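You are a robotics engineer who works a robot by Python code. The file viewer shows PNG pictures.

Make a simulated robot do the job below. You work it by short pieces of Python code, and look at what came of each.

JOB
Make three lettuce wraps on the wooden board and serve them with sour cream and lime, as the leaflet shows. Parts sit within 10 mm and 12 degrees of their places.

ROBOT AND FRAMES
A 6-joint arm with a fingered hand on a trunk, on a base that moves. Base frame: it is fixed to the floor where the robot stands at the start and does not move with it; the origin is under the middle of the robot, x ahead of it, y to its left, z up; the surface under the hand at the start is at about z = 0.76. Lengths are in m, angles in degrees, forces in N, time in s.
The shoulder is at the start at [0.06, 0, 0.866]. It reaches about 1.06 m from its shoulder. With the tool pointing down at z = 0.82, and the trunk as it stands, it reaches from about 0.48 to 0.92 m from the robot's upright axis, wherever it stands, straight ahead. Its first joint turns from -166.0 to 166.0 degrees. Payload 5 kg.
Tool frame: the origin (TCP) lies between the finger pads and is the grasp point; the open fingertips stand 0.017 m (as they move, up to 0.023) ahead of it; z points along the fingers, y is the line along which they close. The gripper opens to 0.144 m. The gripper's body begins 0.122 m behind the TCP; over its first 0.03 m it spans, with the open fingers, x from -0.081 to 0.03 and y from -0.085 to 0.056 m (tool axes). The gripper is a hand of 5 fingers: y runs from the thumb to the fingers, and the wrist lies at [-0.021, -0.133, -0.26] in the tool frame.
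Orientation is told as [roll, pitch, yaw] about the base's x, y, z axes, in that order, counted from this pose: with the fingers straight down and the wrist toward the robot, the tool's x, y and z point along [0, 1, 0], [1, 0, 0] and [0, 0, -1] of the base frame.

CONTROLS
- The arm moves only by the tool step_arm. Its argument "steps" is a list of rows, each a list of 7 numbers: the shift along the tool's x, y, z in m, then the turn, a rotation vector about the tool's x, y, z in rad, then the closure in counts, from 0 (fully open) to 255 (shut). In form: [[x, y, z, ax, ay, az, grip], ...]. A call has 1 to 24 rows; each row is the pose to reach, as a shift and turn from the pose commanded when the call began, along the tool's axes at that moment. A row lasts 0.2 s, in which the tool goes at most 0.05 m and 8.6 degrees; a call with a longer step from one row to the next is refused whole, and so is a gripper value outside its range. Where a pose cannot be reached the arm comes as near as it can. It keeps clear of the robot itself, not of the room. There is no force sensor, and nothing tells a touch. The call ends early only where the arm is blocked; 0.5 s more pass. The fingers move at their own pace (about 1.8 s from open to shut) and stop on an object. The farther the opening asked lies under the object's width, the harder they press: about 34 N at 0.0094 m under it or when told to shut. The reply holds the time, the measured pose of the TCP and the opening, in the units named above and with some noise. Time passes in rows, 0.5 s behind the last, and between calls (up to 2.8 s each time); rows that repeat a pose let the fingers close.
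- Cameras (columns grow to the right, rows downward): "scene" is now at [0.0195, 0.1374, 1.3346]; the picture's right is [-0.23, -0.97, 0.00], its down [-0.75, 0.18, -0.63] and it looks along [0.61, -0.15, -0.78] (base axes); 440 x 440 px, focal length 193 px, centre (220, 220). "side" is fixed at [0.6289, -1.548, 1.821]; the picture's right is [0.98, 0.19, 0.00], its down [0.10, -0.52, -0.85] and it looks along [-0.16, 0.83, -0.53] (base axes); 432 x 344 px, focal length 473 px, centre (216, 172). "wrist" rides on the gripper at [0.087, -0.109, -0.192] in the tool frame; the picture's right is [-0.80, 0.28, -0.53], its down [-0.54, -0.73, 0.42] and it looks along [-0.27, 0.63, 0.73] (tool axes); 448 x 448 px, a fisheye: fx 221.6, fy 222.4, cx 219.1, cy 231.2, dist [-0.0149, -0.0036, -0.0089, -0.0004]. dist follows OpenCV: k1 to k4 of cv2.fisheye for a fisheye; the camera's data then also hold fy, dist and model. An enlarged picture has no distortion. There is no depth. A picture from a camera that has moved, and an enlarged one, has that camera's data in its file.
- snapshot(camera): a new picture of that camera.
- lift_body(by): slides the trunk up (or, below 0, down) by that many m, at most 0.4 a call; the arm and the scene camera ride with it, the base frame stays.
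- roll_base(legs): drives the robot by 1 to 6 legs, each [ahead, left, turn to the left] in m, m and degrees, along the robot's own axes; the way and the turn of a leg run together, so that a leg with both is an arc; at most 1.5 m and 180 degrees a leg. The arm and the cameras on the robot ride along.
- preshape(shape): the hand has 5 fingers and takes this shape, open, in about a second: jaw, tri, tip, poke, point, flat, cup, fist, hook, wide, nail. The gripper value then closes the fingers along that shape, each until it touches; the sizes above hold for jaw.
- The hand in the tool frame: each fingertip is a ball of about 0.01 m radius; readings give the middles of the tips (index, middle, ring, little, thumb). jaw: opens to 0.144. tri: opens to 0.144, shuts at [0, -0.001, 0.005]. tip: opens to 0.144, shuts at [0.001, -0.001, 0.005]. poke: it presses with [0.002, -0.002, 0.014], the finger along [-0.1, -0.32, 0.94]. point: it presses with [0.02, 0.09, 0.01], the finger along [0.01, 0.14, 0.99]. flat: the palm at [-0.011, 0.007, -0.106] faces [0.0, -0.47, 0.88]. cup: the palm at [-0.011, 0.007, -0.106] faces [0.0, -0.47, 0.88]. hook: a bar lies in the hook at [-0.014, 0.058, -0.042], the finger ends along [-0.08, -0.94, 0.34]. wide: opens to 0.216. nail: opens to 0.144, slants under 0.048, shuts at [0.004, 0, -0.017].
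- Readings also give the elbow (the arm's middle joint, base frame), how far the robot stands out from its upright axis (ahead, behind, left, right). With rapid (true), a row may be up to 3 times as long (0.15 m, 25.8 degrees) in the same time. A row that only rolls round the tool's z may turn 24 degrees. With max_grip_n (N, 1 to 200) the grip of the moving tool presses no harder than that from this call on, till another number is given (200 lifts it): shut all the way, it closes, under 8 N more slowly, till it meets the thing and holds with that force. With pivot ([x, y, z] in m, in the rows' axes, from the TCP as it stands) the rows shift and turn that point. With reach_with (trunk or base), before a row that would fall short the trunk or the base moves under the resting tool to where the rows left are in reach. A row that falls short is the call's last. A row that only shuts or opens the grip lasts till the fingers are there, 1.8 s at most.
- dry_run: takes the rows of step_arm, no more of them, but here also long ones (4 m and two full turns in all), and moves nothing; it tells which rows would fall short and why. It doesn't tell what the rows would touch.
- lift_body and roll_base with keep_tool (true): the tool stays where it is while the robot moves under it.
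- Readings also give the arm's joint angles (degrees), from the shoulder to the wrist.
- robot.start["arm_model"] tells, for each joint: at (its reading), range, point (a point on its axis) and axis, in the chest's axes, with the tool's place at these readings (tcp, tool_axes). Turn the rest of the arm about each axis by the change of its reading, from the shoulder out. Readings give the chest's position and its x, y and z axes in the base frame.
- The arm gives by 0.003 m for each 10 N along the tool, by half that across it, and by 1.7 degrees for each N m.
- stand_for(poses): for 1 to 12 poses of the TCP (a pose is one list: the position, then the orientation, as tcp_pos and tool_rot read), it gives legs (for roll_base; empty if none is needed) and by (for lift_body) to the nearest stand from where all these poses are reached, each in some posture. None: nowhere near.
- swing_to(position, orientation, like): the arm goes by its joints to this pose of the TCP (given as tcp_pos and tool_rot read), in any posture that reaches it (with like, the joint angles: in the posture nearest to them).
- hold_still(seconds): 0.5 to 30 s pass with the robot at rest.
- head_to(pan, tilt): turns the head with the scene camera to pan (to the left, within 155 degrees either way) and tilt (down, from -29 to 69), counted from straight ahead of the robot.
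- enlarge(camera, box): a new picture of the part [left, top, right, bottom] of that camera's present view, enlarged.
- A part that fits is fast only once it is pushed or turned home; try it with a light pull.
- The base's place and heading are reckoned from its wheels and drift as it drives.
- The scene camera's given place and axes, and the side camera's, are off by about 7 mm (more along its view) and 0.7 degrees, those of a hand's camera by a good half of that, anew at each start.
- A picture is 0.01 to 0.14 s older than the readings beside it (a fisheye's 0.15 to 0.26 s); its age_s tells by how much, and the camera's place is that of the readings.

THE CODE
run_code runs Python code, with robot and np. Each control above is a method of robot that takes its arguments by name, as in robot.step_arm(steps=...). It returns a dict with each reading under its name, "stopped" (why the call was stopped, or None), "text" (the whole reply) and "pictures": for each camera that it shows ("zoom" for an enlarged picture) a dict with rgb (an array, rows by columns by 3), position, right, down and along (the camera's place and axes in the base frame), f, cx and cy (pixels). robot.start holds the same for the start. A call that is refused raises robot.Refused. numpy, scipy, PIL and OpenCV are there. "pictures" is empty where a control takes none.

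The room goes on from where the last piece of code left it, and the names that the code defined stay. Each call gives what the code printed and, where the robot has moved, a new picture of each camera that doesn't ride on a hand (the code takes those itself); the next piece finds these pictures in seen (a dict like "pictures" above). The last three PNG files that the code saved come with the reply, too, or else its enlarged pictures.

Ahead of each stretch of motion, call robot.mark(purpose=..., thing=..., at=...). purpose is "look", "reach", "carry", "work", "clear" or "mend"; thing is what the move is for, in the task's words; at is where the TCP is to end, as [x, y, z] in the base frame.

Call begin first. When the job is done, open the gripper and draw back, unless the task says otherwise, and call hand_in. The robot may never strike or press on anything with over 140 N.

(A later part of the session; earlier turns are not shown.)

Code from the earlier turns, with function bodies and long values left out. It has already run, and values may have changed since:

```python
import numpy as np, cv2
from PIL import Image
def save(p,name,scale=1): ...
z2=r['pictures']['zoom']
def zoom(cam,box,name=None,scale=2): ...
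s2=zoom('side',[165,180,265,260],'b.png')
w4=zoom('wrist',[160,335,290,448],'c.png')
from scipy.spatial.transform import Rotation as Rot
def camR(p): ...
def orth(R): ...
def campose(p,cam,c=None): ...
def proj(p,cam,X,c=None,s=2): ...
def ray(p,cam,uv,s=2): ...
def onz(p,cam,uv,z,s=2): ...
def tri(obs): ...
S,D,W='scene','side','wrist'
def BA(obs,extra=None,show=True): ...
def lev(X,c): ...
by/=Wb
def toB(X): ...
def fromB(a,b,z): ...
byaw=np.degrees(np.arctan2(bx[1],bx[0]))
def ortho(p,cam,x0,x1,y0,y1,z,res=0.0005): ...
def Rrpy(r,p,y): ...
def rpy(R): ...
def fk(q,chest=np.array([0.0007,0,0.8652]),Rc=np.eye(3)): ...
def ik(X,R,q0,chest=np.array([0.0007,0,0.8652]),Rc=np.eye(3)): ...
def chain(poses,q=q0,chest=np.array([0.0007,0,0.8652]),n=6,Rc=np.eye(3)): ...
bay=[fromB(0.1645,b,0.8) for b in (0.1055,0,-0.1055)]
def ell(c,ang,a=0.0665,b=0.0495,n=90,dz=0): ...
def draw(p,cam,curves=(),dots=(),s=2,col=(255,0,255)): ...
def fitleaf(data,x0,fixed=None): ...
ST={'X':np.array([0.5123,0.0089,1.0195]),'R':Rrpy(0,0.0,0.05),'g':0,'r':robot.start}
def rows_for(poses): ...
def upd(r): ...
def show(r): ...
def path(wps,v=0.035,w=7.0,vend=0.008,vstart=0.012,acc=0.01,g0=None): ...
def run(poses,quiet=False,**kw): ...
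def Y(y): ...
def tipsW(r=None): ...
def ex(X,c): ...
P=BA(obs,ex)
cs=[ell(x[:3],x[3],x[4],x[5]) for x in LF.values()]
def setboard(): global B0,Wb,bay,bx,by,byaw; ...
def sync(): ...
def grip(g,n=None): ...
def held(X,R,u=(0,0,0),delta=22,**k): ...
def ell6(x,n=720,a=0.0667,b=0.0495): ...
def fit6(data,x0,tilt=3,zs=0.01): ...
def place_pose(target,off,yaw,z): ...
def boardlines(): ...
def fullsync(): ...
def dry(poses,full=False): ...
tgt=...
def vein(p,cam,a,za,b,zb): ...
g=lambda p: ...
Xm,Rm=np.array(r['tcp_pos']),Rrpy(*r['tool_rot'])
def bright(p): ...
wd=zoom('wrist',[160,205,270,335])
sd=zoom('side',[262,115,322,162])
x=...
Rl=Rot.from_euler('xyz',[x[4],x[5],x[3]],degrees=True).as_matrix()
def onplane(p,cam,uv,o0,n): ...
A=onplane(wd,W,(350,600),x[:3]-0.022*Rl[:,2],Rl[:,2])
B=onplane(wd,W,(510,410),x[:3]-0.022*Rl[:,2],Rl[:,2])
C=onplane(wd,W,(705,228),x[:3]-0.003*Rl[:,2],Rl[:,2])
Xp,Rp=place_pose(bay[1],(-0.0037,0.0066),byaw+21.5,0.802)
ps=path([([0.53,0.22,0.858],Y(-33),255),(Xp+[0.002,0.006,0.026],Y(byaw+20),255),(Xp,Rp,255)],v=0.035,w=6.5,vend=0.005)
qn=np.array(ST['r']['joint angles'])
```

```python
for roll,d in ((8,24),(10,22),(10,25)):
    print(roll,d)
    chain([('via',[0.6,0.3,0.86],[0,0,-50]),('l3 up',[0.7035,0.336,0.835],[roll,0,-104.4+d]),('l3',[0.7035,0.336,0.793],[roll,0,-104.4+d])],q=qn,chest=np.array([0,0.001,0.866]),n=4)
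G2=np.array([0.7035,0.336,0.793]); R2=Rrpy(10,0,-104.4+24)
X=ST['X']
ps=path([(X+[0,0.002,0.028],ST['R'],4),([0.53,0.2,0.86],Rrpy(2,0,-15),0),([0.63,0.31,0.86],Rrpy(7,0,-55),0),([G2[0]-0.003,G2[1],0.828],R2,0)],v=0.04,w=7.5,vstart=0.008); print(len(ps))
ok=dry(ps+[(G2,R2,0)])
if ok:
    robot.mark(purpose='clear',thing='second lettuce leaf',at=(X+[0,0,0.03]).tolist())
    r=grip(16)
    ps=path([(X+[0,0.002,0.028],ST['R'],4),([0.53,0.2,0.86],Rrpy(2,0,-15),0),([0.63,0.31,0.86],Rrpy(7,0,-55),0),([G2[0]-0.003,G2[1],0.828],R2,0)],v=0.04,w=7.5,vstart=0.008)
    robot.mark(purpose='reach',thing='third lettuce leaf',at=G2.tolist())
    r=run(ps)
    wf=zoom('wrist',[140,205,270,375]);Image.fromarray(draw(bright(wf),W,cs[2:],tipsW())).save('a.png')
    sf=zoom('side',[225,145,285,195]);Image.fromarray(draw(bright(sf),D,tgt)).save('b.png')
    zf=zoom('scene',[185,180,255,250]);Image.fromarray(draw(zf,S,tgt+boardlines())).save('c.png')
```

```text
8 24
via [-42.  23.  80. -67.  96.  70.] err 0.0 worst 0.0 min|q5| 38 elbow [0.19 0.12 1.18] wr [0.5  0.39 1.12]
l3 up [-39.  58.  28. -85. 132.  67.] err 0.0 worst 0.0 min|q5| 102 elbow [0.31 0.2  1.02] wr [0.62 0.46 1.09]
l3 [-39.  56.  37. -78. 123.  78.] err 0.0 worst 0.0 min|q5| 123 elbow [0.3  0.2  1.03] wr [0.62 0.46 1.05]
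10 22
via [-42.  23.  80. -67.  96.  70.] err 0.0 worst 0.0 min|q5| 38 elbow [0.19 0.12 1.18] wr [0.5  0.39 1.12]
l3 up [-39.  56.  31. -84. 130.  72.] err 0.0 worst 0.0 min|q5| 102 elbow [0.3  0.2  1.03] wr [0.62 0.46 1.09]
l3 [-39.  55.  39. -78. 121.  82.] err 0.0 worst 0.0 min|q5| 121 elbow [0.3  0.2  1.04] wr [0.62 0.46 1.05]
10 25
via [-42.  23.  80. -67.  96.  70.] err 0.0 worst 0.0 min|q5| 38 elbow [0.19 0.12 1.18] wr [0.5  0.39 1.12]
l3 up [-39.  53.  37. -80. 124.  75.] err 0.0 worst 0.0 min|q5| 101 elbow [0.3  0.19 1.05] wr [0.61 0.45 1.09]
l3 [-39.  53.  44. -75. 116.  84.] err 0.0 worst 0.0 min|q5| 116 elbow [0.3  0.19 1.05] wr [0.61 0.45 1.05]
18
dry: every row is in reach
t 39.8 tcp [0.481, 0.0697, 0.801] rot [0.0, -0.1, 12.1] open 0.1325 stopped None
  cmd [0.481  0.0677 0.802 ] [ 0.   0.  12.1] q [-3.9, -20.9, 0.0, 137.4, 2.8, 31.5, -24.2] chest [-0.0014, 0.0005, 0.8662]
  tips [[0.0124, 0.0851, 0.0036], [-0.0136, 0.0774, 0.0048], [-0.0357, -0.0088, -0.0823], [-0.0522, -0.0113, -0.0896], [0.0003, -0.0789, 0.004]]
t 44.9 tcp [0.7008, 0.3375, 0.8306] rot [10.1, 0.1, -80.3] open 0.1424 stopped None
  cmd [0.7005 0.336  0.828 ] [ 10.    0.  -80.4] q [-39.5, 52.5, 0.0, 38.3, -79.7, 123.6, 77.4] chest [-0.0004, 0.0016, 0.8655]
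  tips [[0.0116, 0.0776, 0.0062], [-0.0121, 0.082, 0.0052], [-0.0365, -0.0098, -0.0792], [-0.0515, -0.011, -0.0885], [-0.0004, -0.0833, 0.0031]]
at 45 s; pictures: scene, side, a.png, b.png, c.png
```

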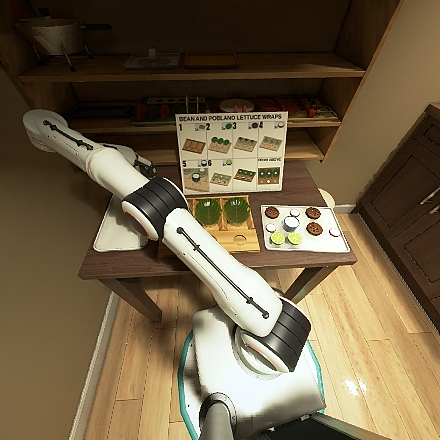

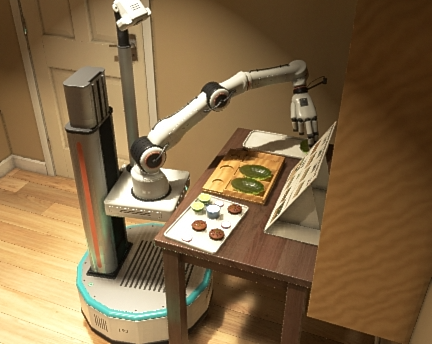

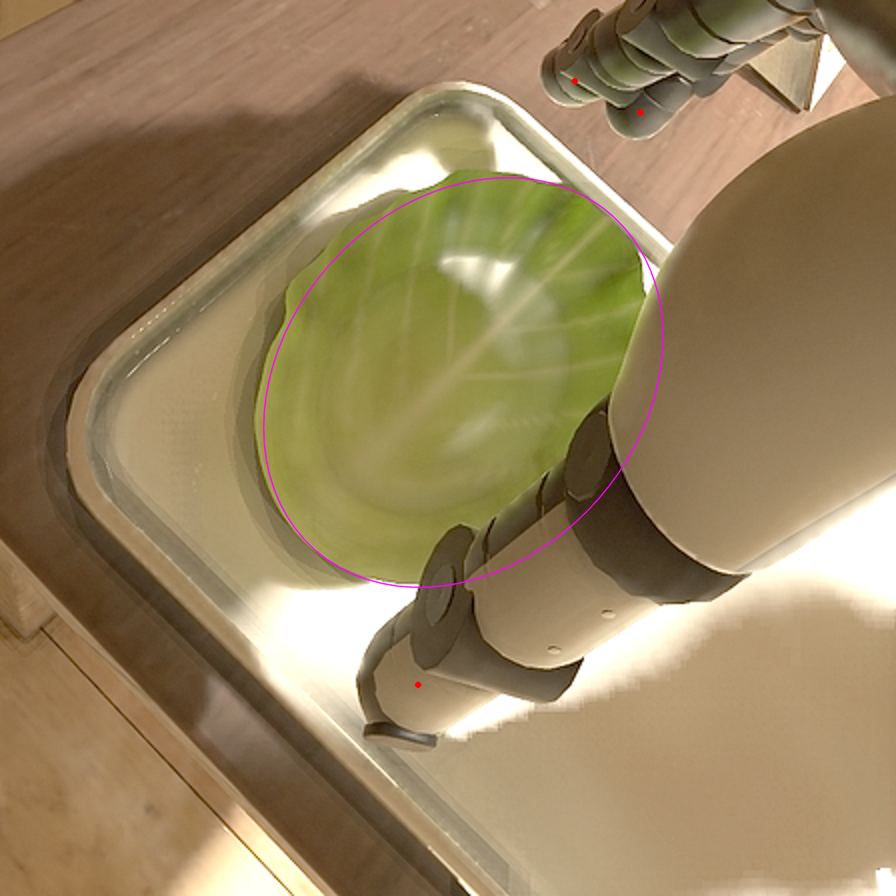

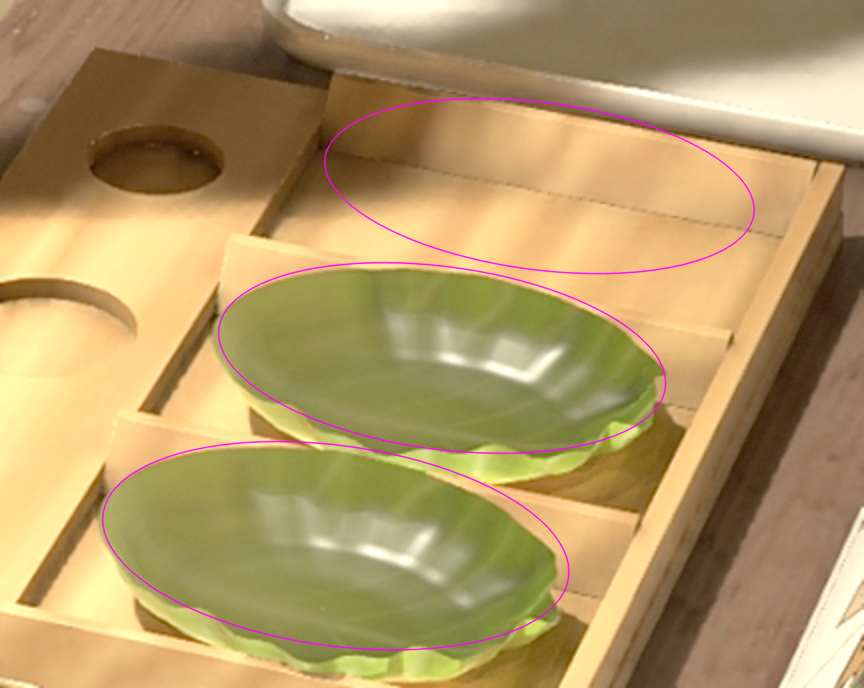

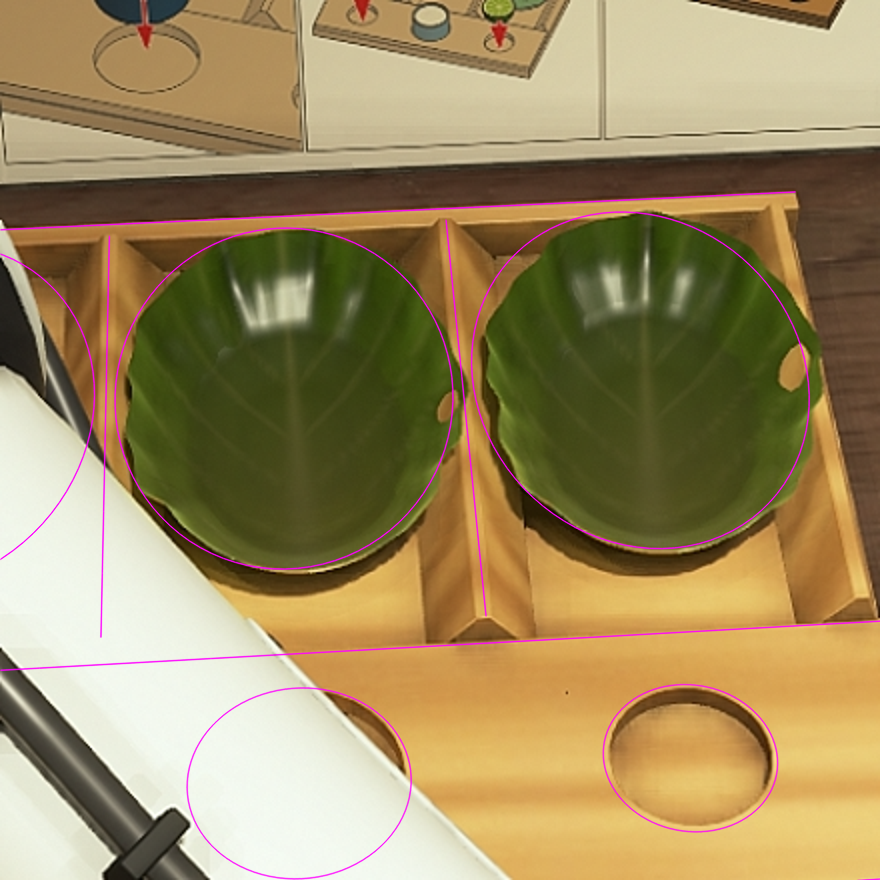

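```python
ST['X']=ST['X']+np.array([0,0.0015,0.001])
G2=np.array([0.7045,0.3365,0.793]); R2=Rrpy(10,0,-104.4+21)
ps=path([([G2[0],G2[1],0.812],R2,0),(G2,R2,0)],v=0.025,vend=0.005)
up=[(G2+[-0.004,-0.002,0.045],R2,255)]
if dry(ps+up):
    robot.mark(purpose='reach',thing='third lettuce leaf',at=G2.tolist())
    r=run(ps); r=grip(255,5)
    if 0.105<r['opening']<0.14:
        robot.mark(purpose='carry',thing='third lettuce leaf',at=bay[0].tolist())
        r=run(path(up,v=0.02,vstart=0.005,acc=0.006))
Xm,Rm=np.array(r['tcp_pos']),Rrpy(*r['tool_rot'])
c=[held(Xm,Rm,(0,0.003,0.0),24)]
wd=zoom('wrist',[160,205,270,335]);Image.fromarray(draw(bright(wd),W,c,tipsW())).save('b.png')
sd=zoom('side',[282,115,342,162]);Image.fromarray(draw(bright(sd),D,c,tipsW())).save('c.png')
zd=zoom('scene',[105,150,165,210]);Image.fromarray(draw(bright(zd),S,c,tipsW())).save('a.png')
```

```text
dry: every row is in reach
t 46.0 tcp [0.7045, 0.3345, 0.7924] rot [10.0, -0.1, -83.2] open 0.1423 stopped None
  cmd [0.7045 0.3365 0.793 ] [ 10.    0.  -83.4] q [-39.2, 55.5, 0.0, 38.0, -78.6, 122.7, 81.5] chest [-0.0003, 0.0017, 0.8655]
  tips [[0.0116, 0.0776, 0.0062], [-0.0121, 0.082, 0.0052], [-0.0365, -0.0098, -0.0792], [-0.0515, -0.011, -0.0885], [-0.0004, -0.0833, 0.0031]]
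t 47.1 tcp [0.7042, 0.3349, 0.7921] rot [10.1, 0.3, -83.7] open 0.132 stopped None
  cmd [0.7045 0.3365 0.793 ] [ 10.    0.  -83.4] q [-39.2, 55.5, 0.0, 38.0, -78.3, 122.8, 82.0] chest [-0.0003, 0.0017, 0.8655]
  tips [[0.0121, 0.0746, 0.0066], [-0.0133, 0.0694, 0.0049], [-0.0365, -0.0098, -0.0792], [-0.0515, -0.011, -0.0885], [-0.0001, -0.0773, 0.005]]
t 48.8 tcp [0.7008, 0.334, 0.8376] rot [10.0, 0.2, -83.6] open 0.126 stopped None
  cmd [0.7005 0.3345 0.838 ] [ 10.    0.  -83.4] q [-39.2, 55.4, 0.0, 32.0, -84.1, 130.9, 73.2] chest [-0.0003, 0.0017, 0.8654]
  tips [[0.0119, 0.075, 0.007], [-0.0127, 0.0617, 0.0056], [-0.035, -0.0079, -0.0897], [-0.0526, -0.0095, -0.098], [-0.0001, -0.0735, 0.0053]]
at 49 s; pictures: scene, side, b.png, c.png, a.png
```

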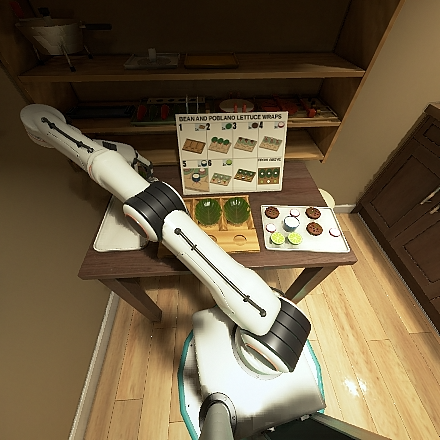

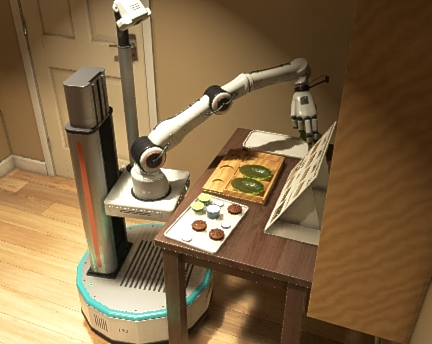

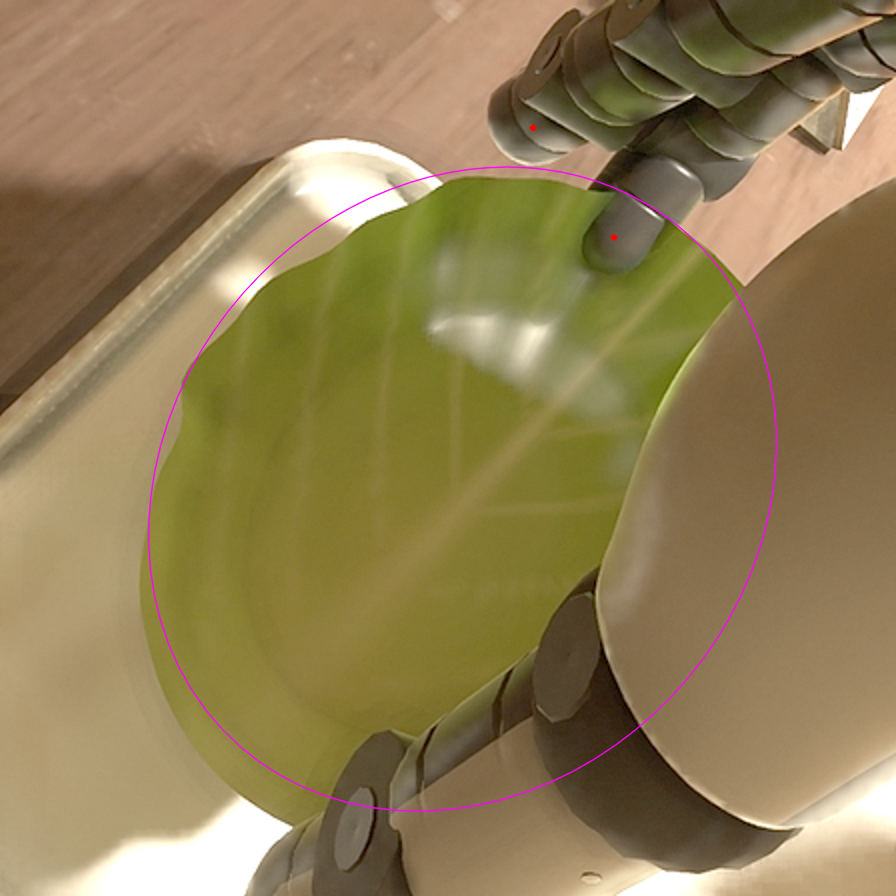

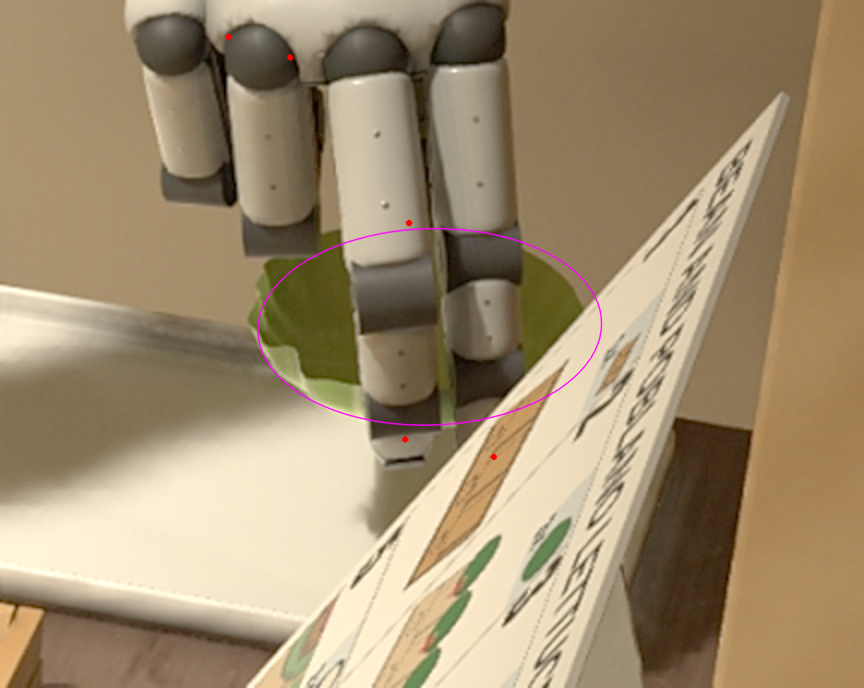

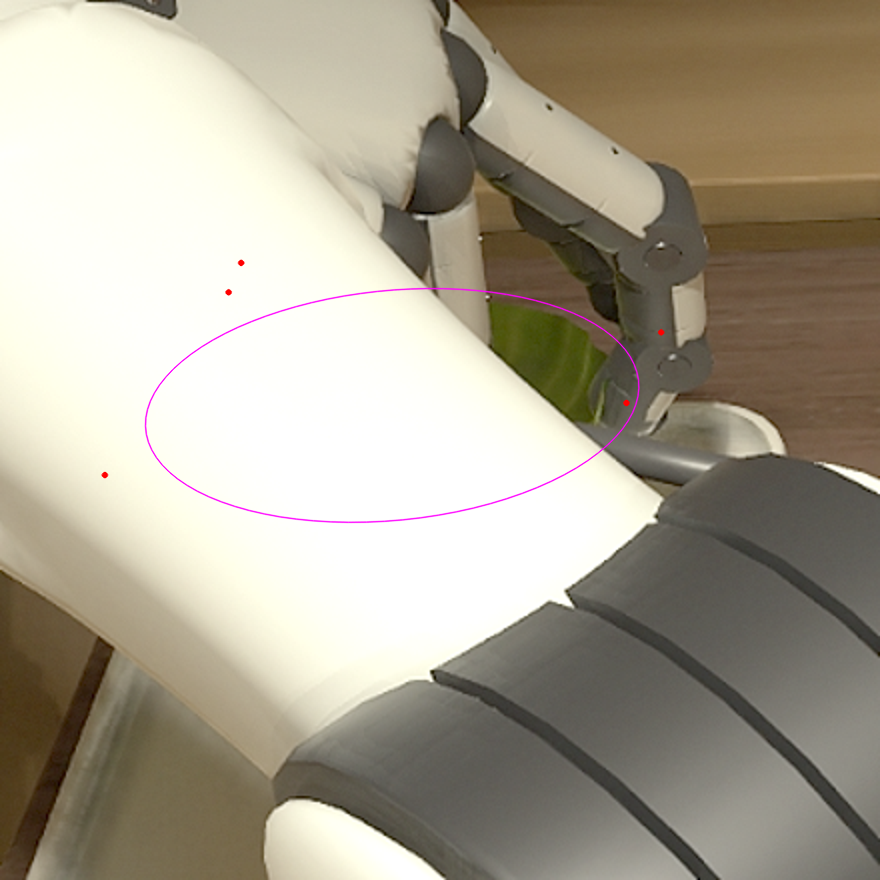

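```python
x=fit6([(wd,W,[(183,385),(155,480),(140,590),(160,680),(215,770),(290,828),(265,285),(350,232),(445,180),(530,178),(600,190),(680,228),(745,287)]),
        (sd,D,[(265,262),(300,245),(340,232),(525,250),(560,278),(582,308),(250,315),(270,345),(305,378),(355,385)]),
        (zd,S,[(492,297),(550,312),(605,350),(604,410)])],[*Xm,-104,0,0],tilt=20)
print(x.round(4),'in tool',(Rm.T@(x[:3]-Xm)).round(4))
Image.fromarray(draw(bright(wd),W,[ell6(x)])).save('a.png')
Image.fromarray(draw(bright(sd),D,[ell6(x)])).save('b.png')
Rl=Rot.from_euler('xyz',[x[4],x[5],x[3]],degrees=True).as_matrix()
A=onplane(wd,W,(325,640),x[:3]-0.022*Rl[:,2],Rl[:,2]);B=onplane(wd,W,(520,435),x[:3]-0.022*Rl[:,2],Rl[:,2]);C=onplane(wd,W,(703,248),x[:3]-0.003*Rl[:,2],Rl[:,2])
for Q in (A,B,C): print((Rl.T@(Q-x[:3])).round(4))
```

```text
[   0.6991    0.3356    0.8391 -106.8885   -2.6379   -3.7595] in tool [-0.0012 -0.0018 -0.0017]
[-0.0351  0.0009 -0.022 ]
[ 0.019   0.0019 -0.022 ]
[ 0.0677  0.0022 -0.003 ]
at 49 s; pictures: a.png, b.png
```

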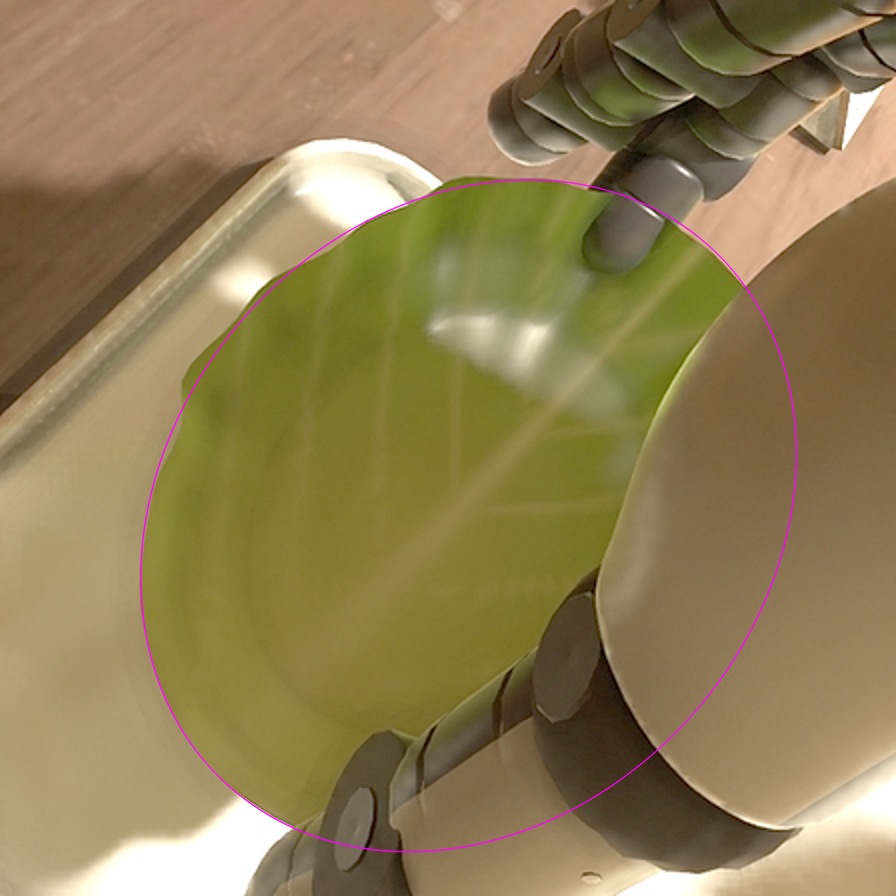

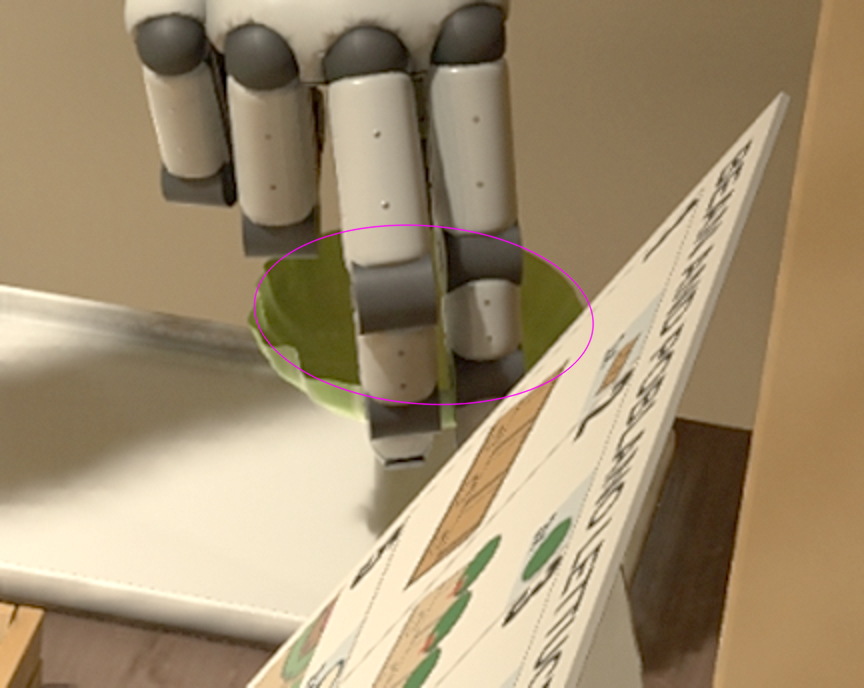

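```python
Xp,_=place_pose(bay[0]+0.001*by,(-0.0012,-0.0018),byaw+22.7,0.804); Rp=Rrpy(10,0,byaw+22.7)
ps=path([([0.60,0.30,0.855],Rrpy(10,0,-50),255),(Xp+[0.003,0.006,0.028],Rrpy(10,0,byaw+20),255),(Xp,Rp,255)],v=0.03,w=6,vend=0.005); print(len(ps))
if dry(ps):
    robot.mark(purpose='carry',thing='third lettuce leaf',at=Xp.tolist())
    r=run(ps)
    we1=zoom('wrist',[130,190,290,370]);Image.fromarray(draw(bright(we1),W,tgt+boardlines(),tipsW())).save('a.png')
    se=zoom('side',[230,135,290,185]);Image.fromarray(draw(bright(se),D,tgt,tipsW())).save('b.png')
    ze=zoom('scene',[150,180,220,250]);Image.fromarray(draw(bright(ze),S,tgt+boardlines(),tipsW())).save('c.png')
```

```text
20
dry: every row is in reach
t 53.9 tcp [0.5075, 0.1715, 0.803] rot [10.0, -0.1, 13.1] open 0.1235 stopped None
  cmd [0.5071 0.1716 0.804 ] [10.   0.  13.3] q [-12.9, -12.4, 0.0, 131.3, 12.4, 28.9, -19.5] chest [0.0009, 0.0011, 0.8653]
  tips [[0.0127, 0.0727, 0.0074], [-0.0127, 0.0612, 0.0061], [-0.0361, -0.0074, -0.0908], [-0.0526, -0.0095, -0.098], [0.0001, -0.0726, 0.0056]]
at 54 s; pictures: scene, side, a.png, b.png, c.png
```

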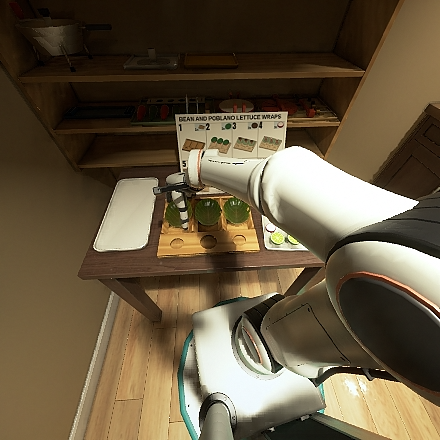

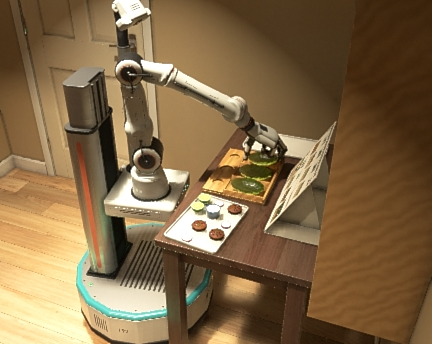

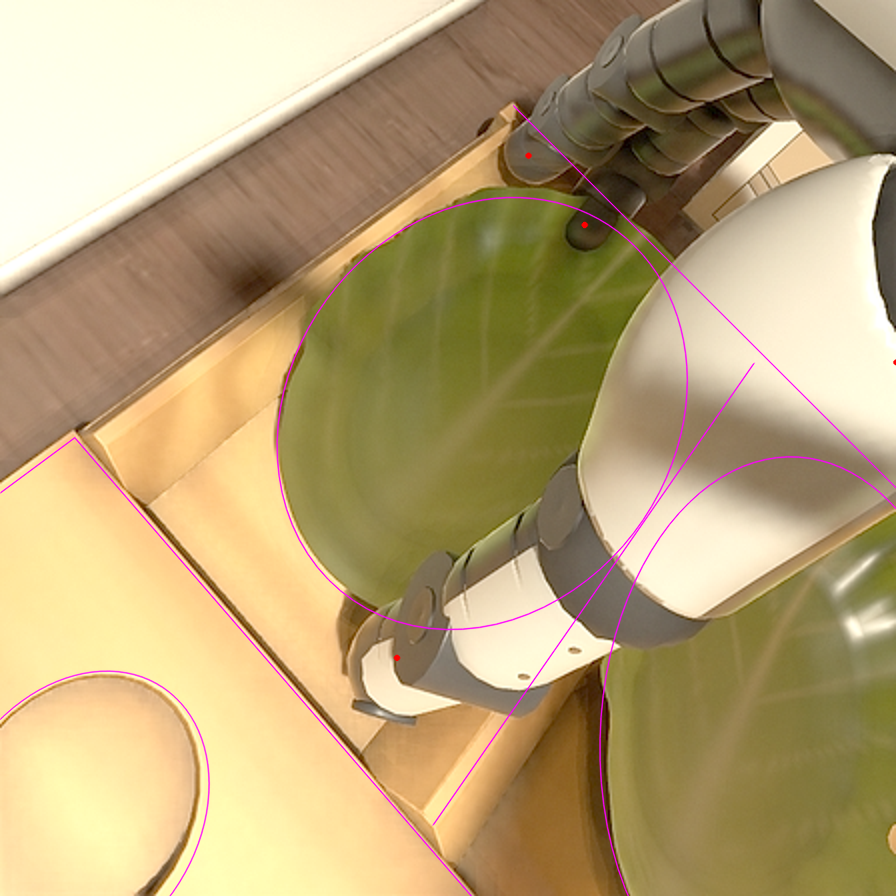

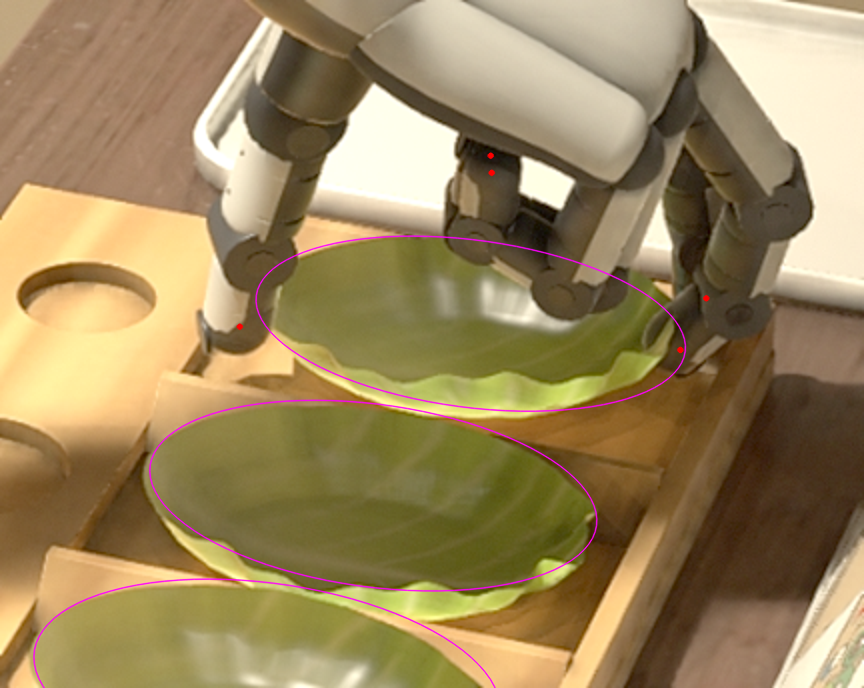

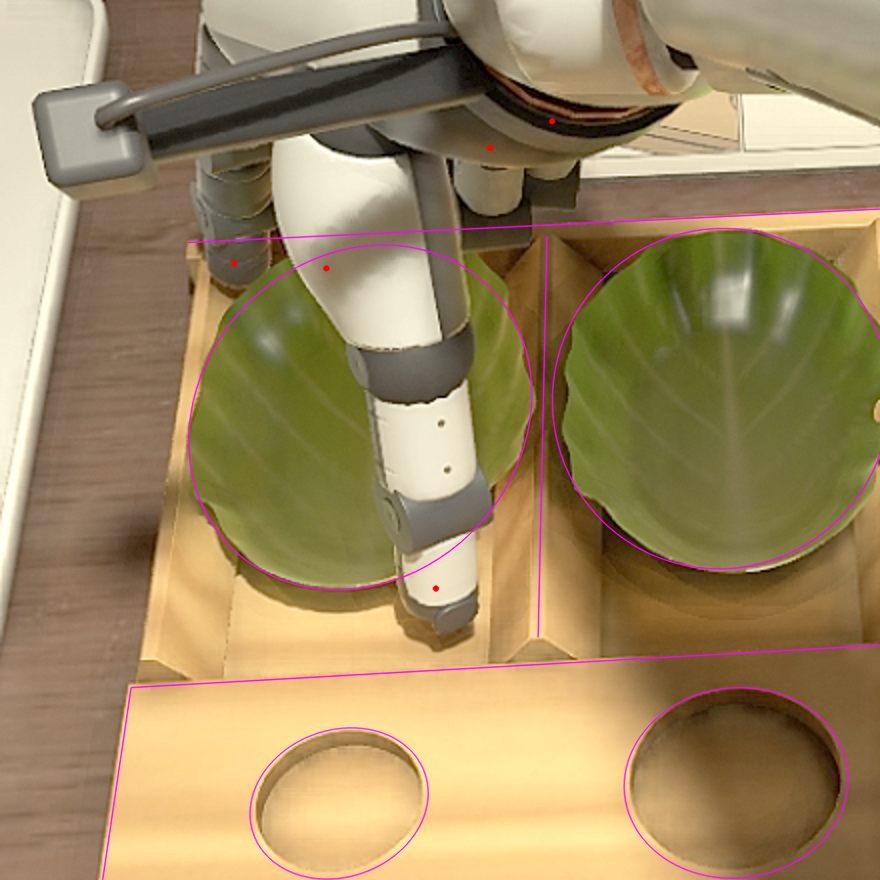

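```python
rad={'lime1':.0245,'lime2':.0245,'cup':.026,'rA':.018,'rB':.018,'rC':.018,'p1':.026,'p2':.026,'p3':.026}
circ=[ell(P[k],0,v,v) for k,v in rad.items()]
low=[ell([*P[k][:2],0.767],0,v,v) for k,v in rad.items() if k[0]!='l']
Image.fromarray(draw(s2,D,circ+low)).save('a.png')
Image.fromarray(draw(z2,S,circ+low)).save('b.png')
Image.fromarray(np.hstack([ortho(z2,S,0.24,0.52,-0.43,-0.08,0.775),ortho(w4,W,0.24,0.52,-0.43,-0.08,0.775)])).save('c.png')
```

```text
at 54 s; pictures: a.png, b.png, c.png
```

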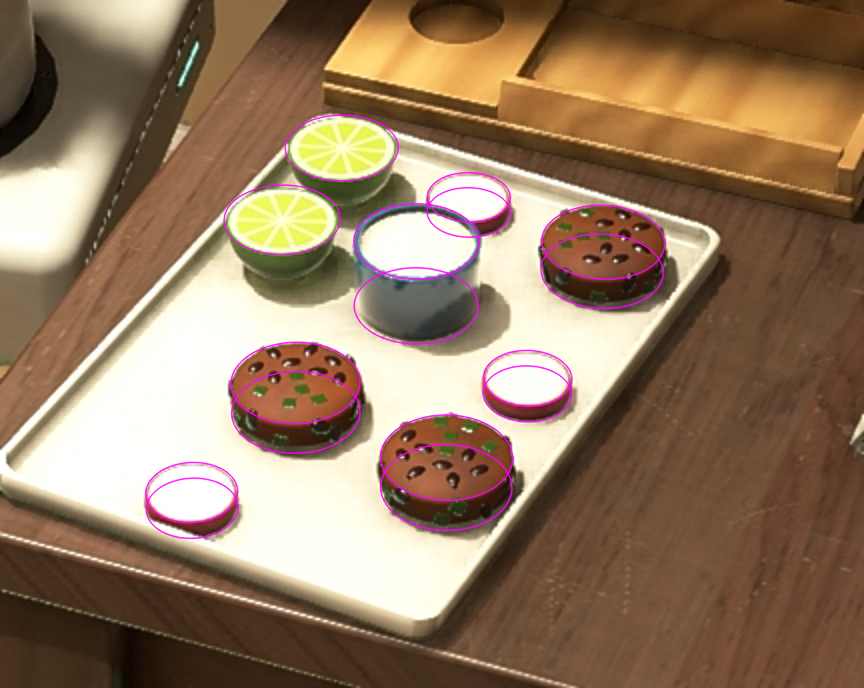

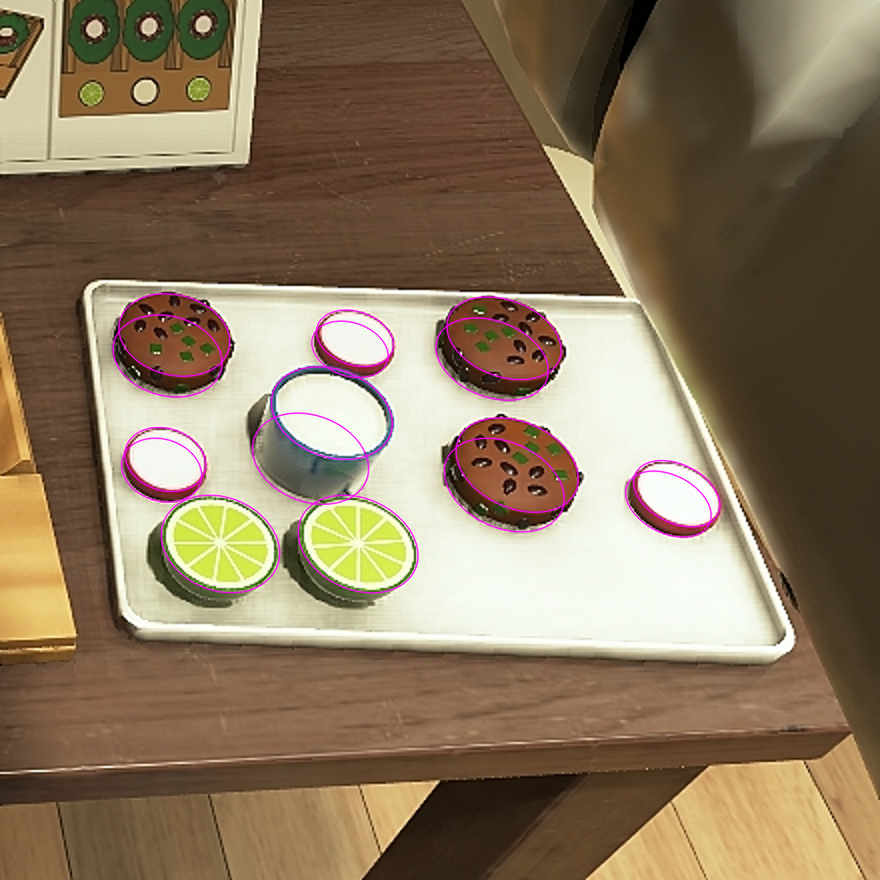

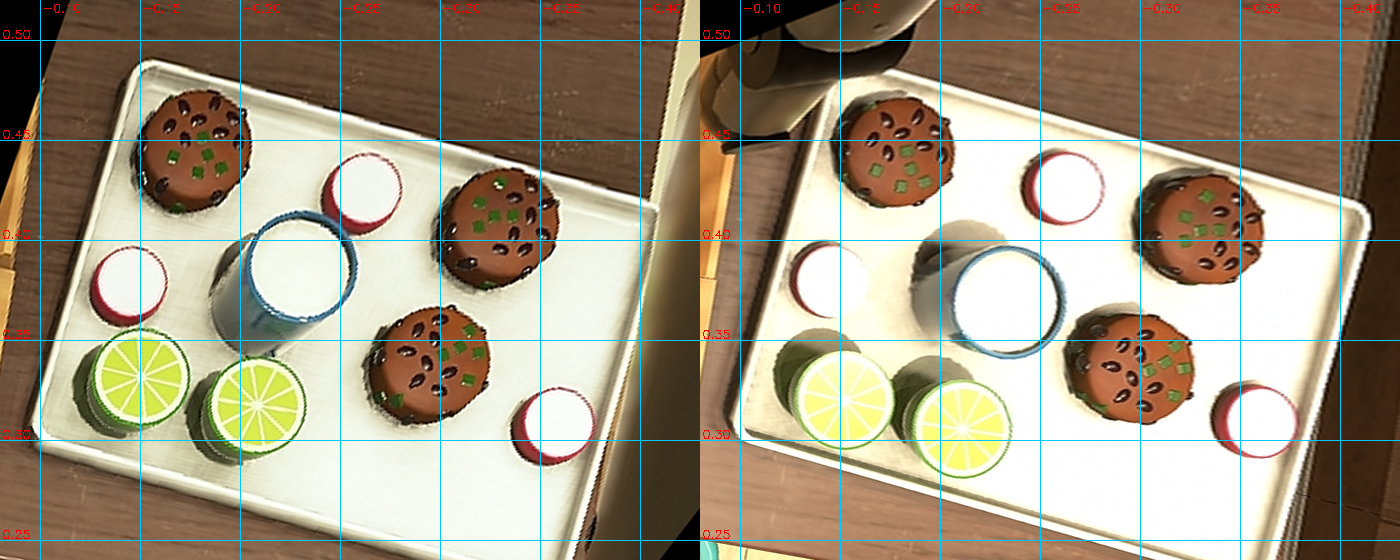

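```python
X=ST['X']
robot.mark(purpose='clear',thing='third lettuce leaf',at=[0.53,0.12,0.87])
r=grip(20)
ps=path([(X+[0,0.001,0.026],ST['R'],4),([0.53,0.12,0.87],Rrpy(0,0,0),0)],v=0.03,vstart=0.008,vend=0.012)
if dry(ps):
    r=run(ps)
    zf=zoom('scene',[150,180,220,250]);Image.fromarray(draw(zf,S,tgt+boardlines())).save('a.png')
    sf=zoom('side',[222,140,292,205]);Image.fromarray(draw(bright(sf),D,tgt)).save('b.png')
    robot.mark(purpose='reach',thing='first bean patty',at=[0.35,0.12,0.87])
    r=upd(robot.roll_base(legs=[[-0.18,0,0]])); print(r['text'])
```

```text
t 55.2 tcp [0.5062, 0.1722, 0.8042] rot [10.0, -0.2, 13.3] open 0.1305 stopped None
  cmd [0.5071 0.1716 0.804 ] [10.   0.  13.3] q [-12.9, -12.6, 0.0, 131.4, 12.4, 28.8, -19.4] chest [0.0004, 0.001, 0.8654]
  tips [[0.0123, 0.0753, 0.0056], [-0.0123, 0.0721, 0.0061], [-0.0356, -0.0087, -0.0816], [-0.0533, -0.0087, -0.093], [0.0001, -0.0772, 0.0037]]
dry: every row is in reach
t 57.5 tcp [0.5306, 0.1197, 0.8685] rot [0.2, -0.2, -0.2] open 0.1397 stopped None
  cmd [0.53 0.12 0.87] [-0.  0. -0.] q [-16.1, -14.9, 0.0, 122.7, -27.0, 43.1, 14.8] chest [0.0008, 0.001, 0.8654]
  tips [[0.0122, 0.0804, 0.0045], [-0.0125, 0.0816, 0.0051], [-0.0362, -0.0102, -0.0781], [-0.0515, -0.0109, -0.0876], [0.0003, -0.0829, 0.0028]]
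time_s: 59.1
tcp_pos: [0.3518, 0.1197, 0.8702]
tool_rot: [0.1, -0.2, -0.1]
opening: 0.1397
shape: tri
fingertips: [[0.0122, 0.0804, 0.0045], [-0.0125, 0.0816, 0.0051], [-0.0362, -0.0102, -0.0781], [-0.0515, -0.0109, -0.0876], [0.0003, -0.0829, 0.0028]]
joint angles: [-16.1, -14.9, 0.0, 122.8, -27.1, 43.0, 14.7]
elbow: [-0.1711, -0.0162, 1.2168]
trunk travel left (down, up): [-0.275, 0.315]
robot x, y, heading: [-0.1782, -0.0008, 0.2]
stands out: [0.638, 0.319, 0.319, 0.319]
chest position: [-0.1777, -0.0007, 0.8653]
chest axes: [[1.0, -0.0006, -0.0007], [0.0006, 1.0, -0.0006], [0.0007, 0.0006, 1.0]]
head pan, tilt: [-13.5, 50.9]
at 59 s; pictures: scene, side, a.png, b.png
```

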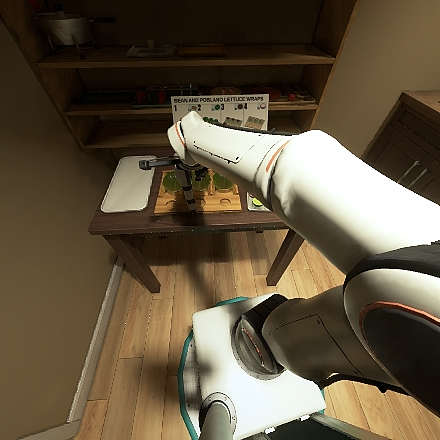

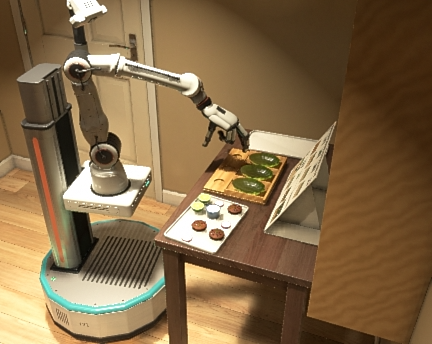

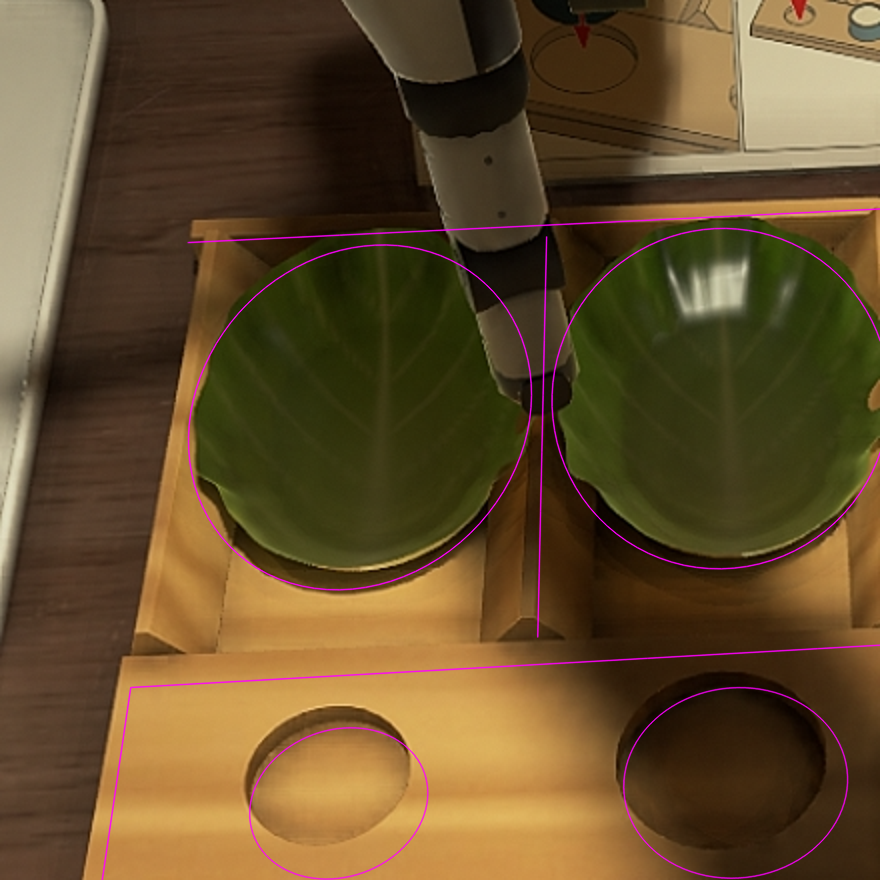

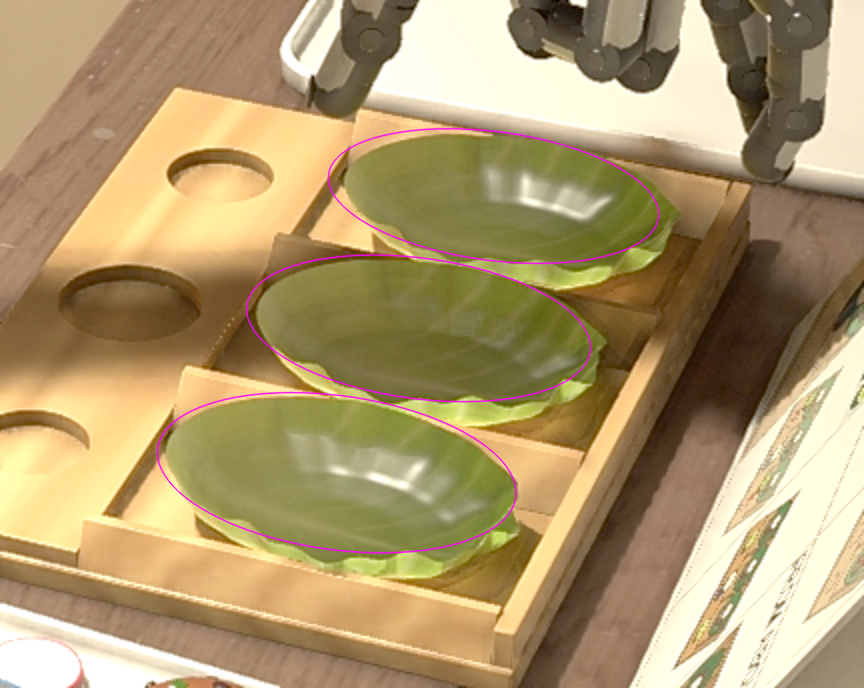

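```python
fullsync()
wh1=zoom('wrist',[60,130,290,330]);Image.fromarray(draw(bright(wh1),W,boardlines())).save('a.png')
sh=zoom('side',[195,135,295,215]);Image.fromarray(draw(sh,D,boardlines(),tipsW())).save('b.png')
zh=zoom('scene',[145,135,285,235]);Image.fromarray(draw(bright(zh),S,boardlines()+circ,tipsW())).save('c.png')
```

```text
at 59 s; pictures: a.png, b.png, c.png
```

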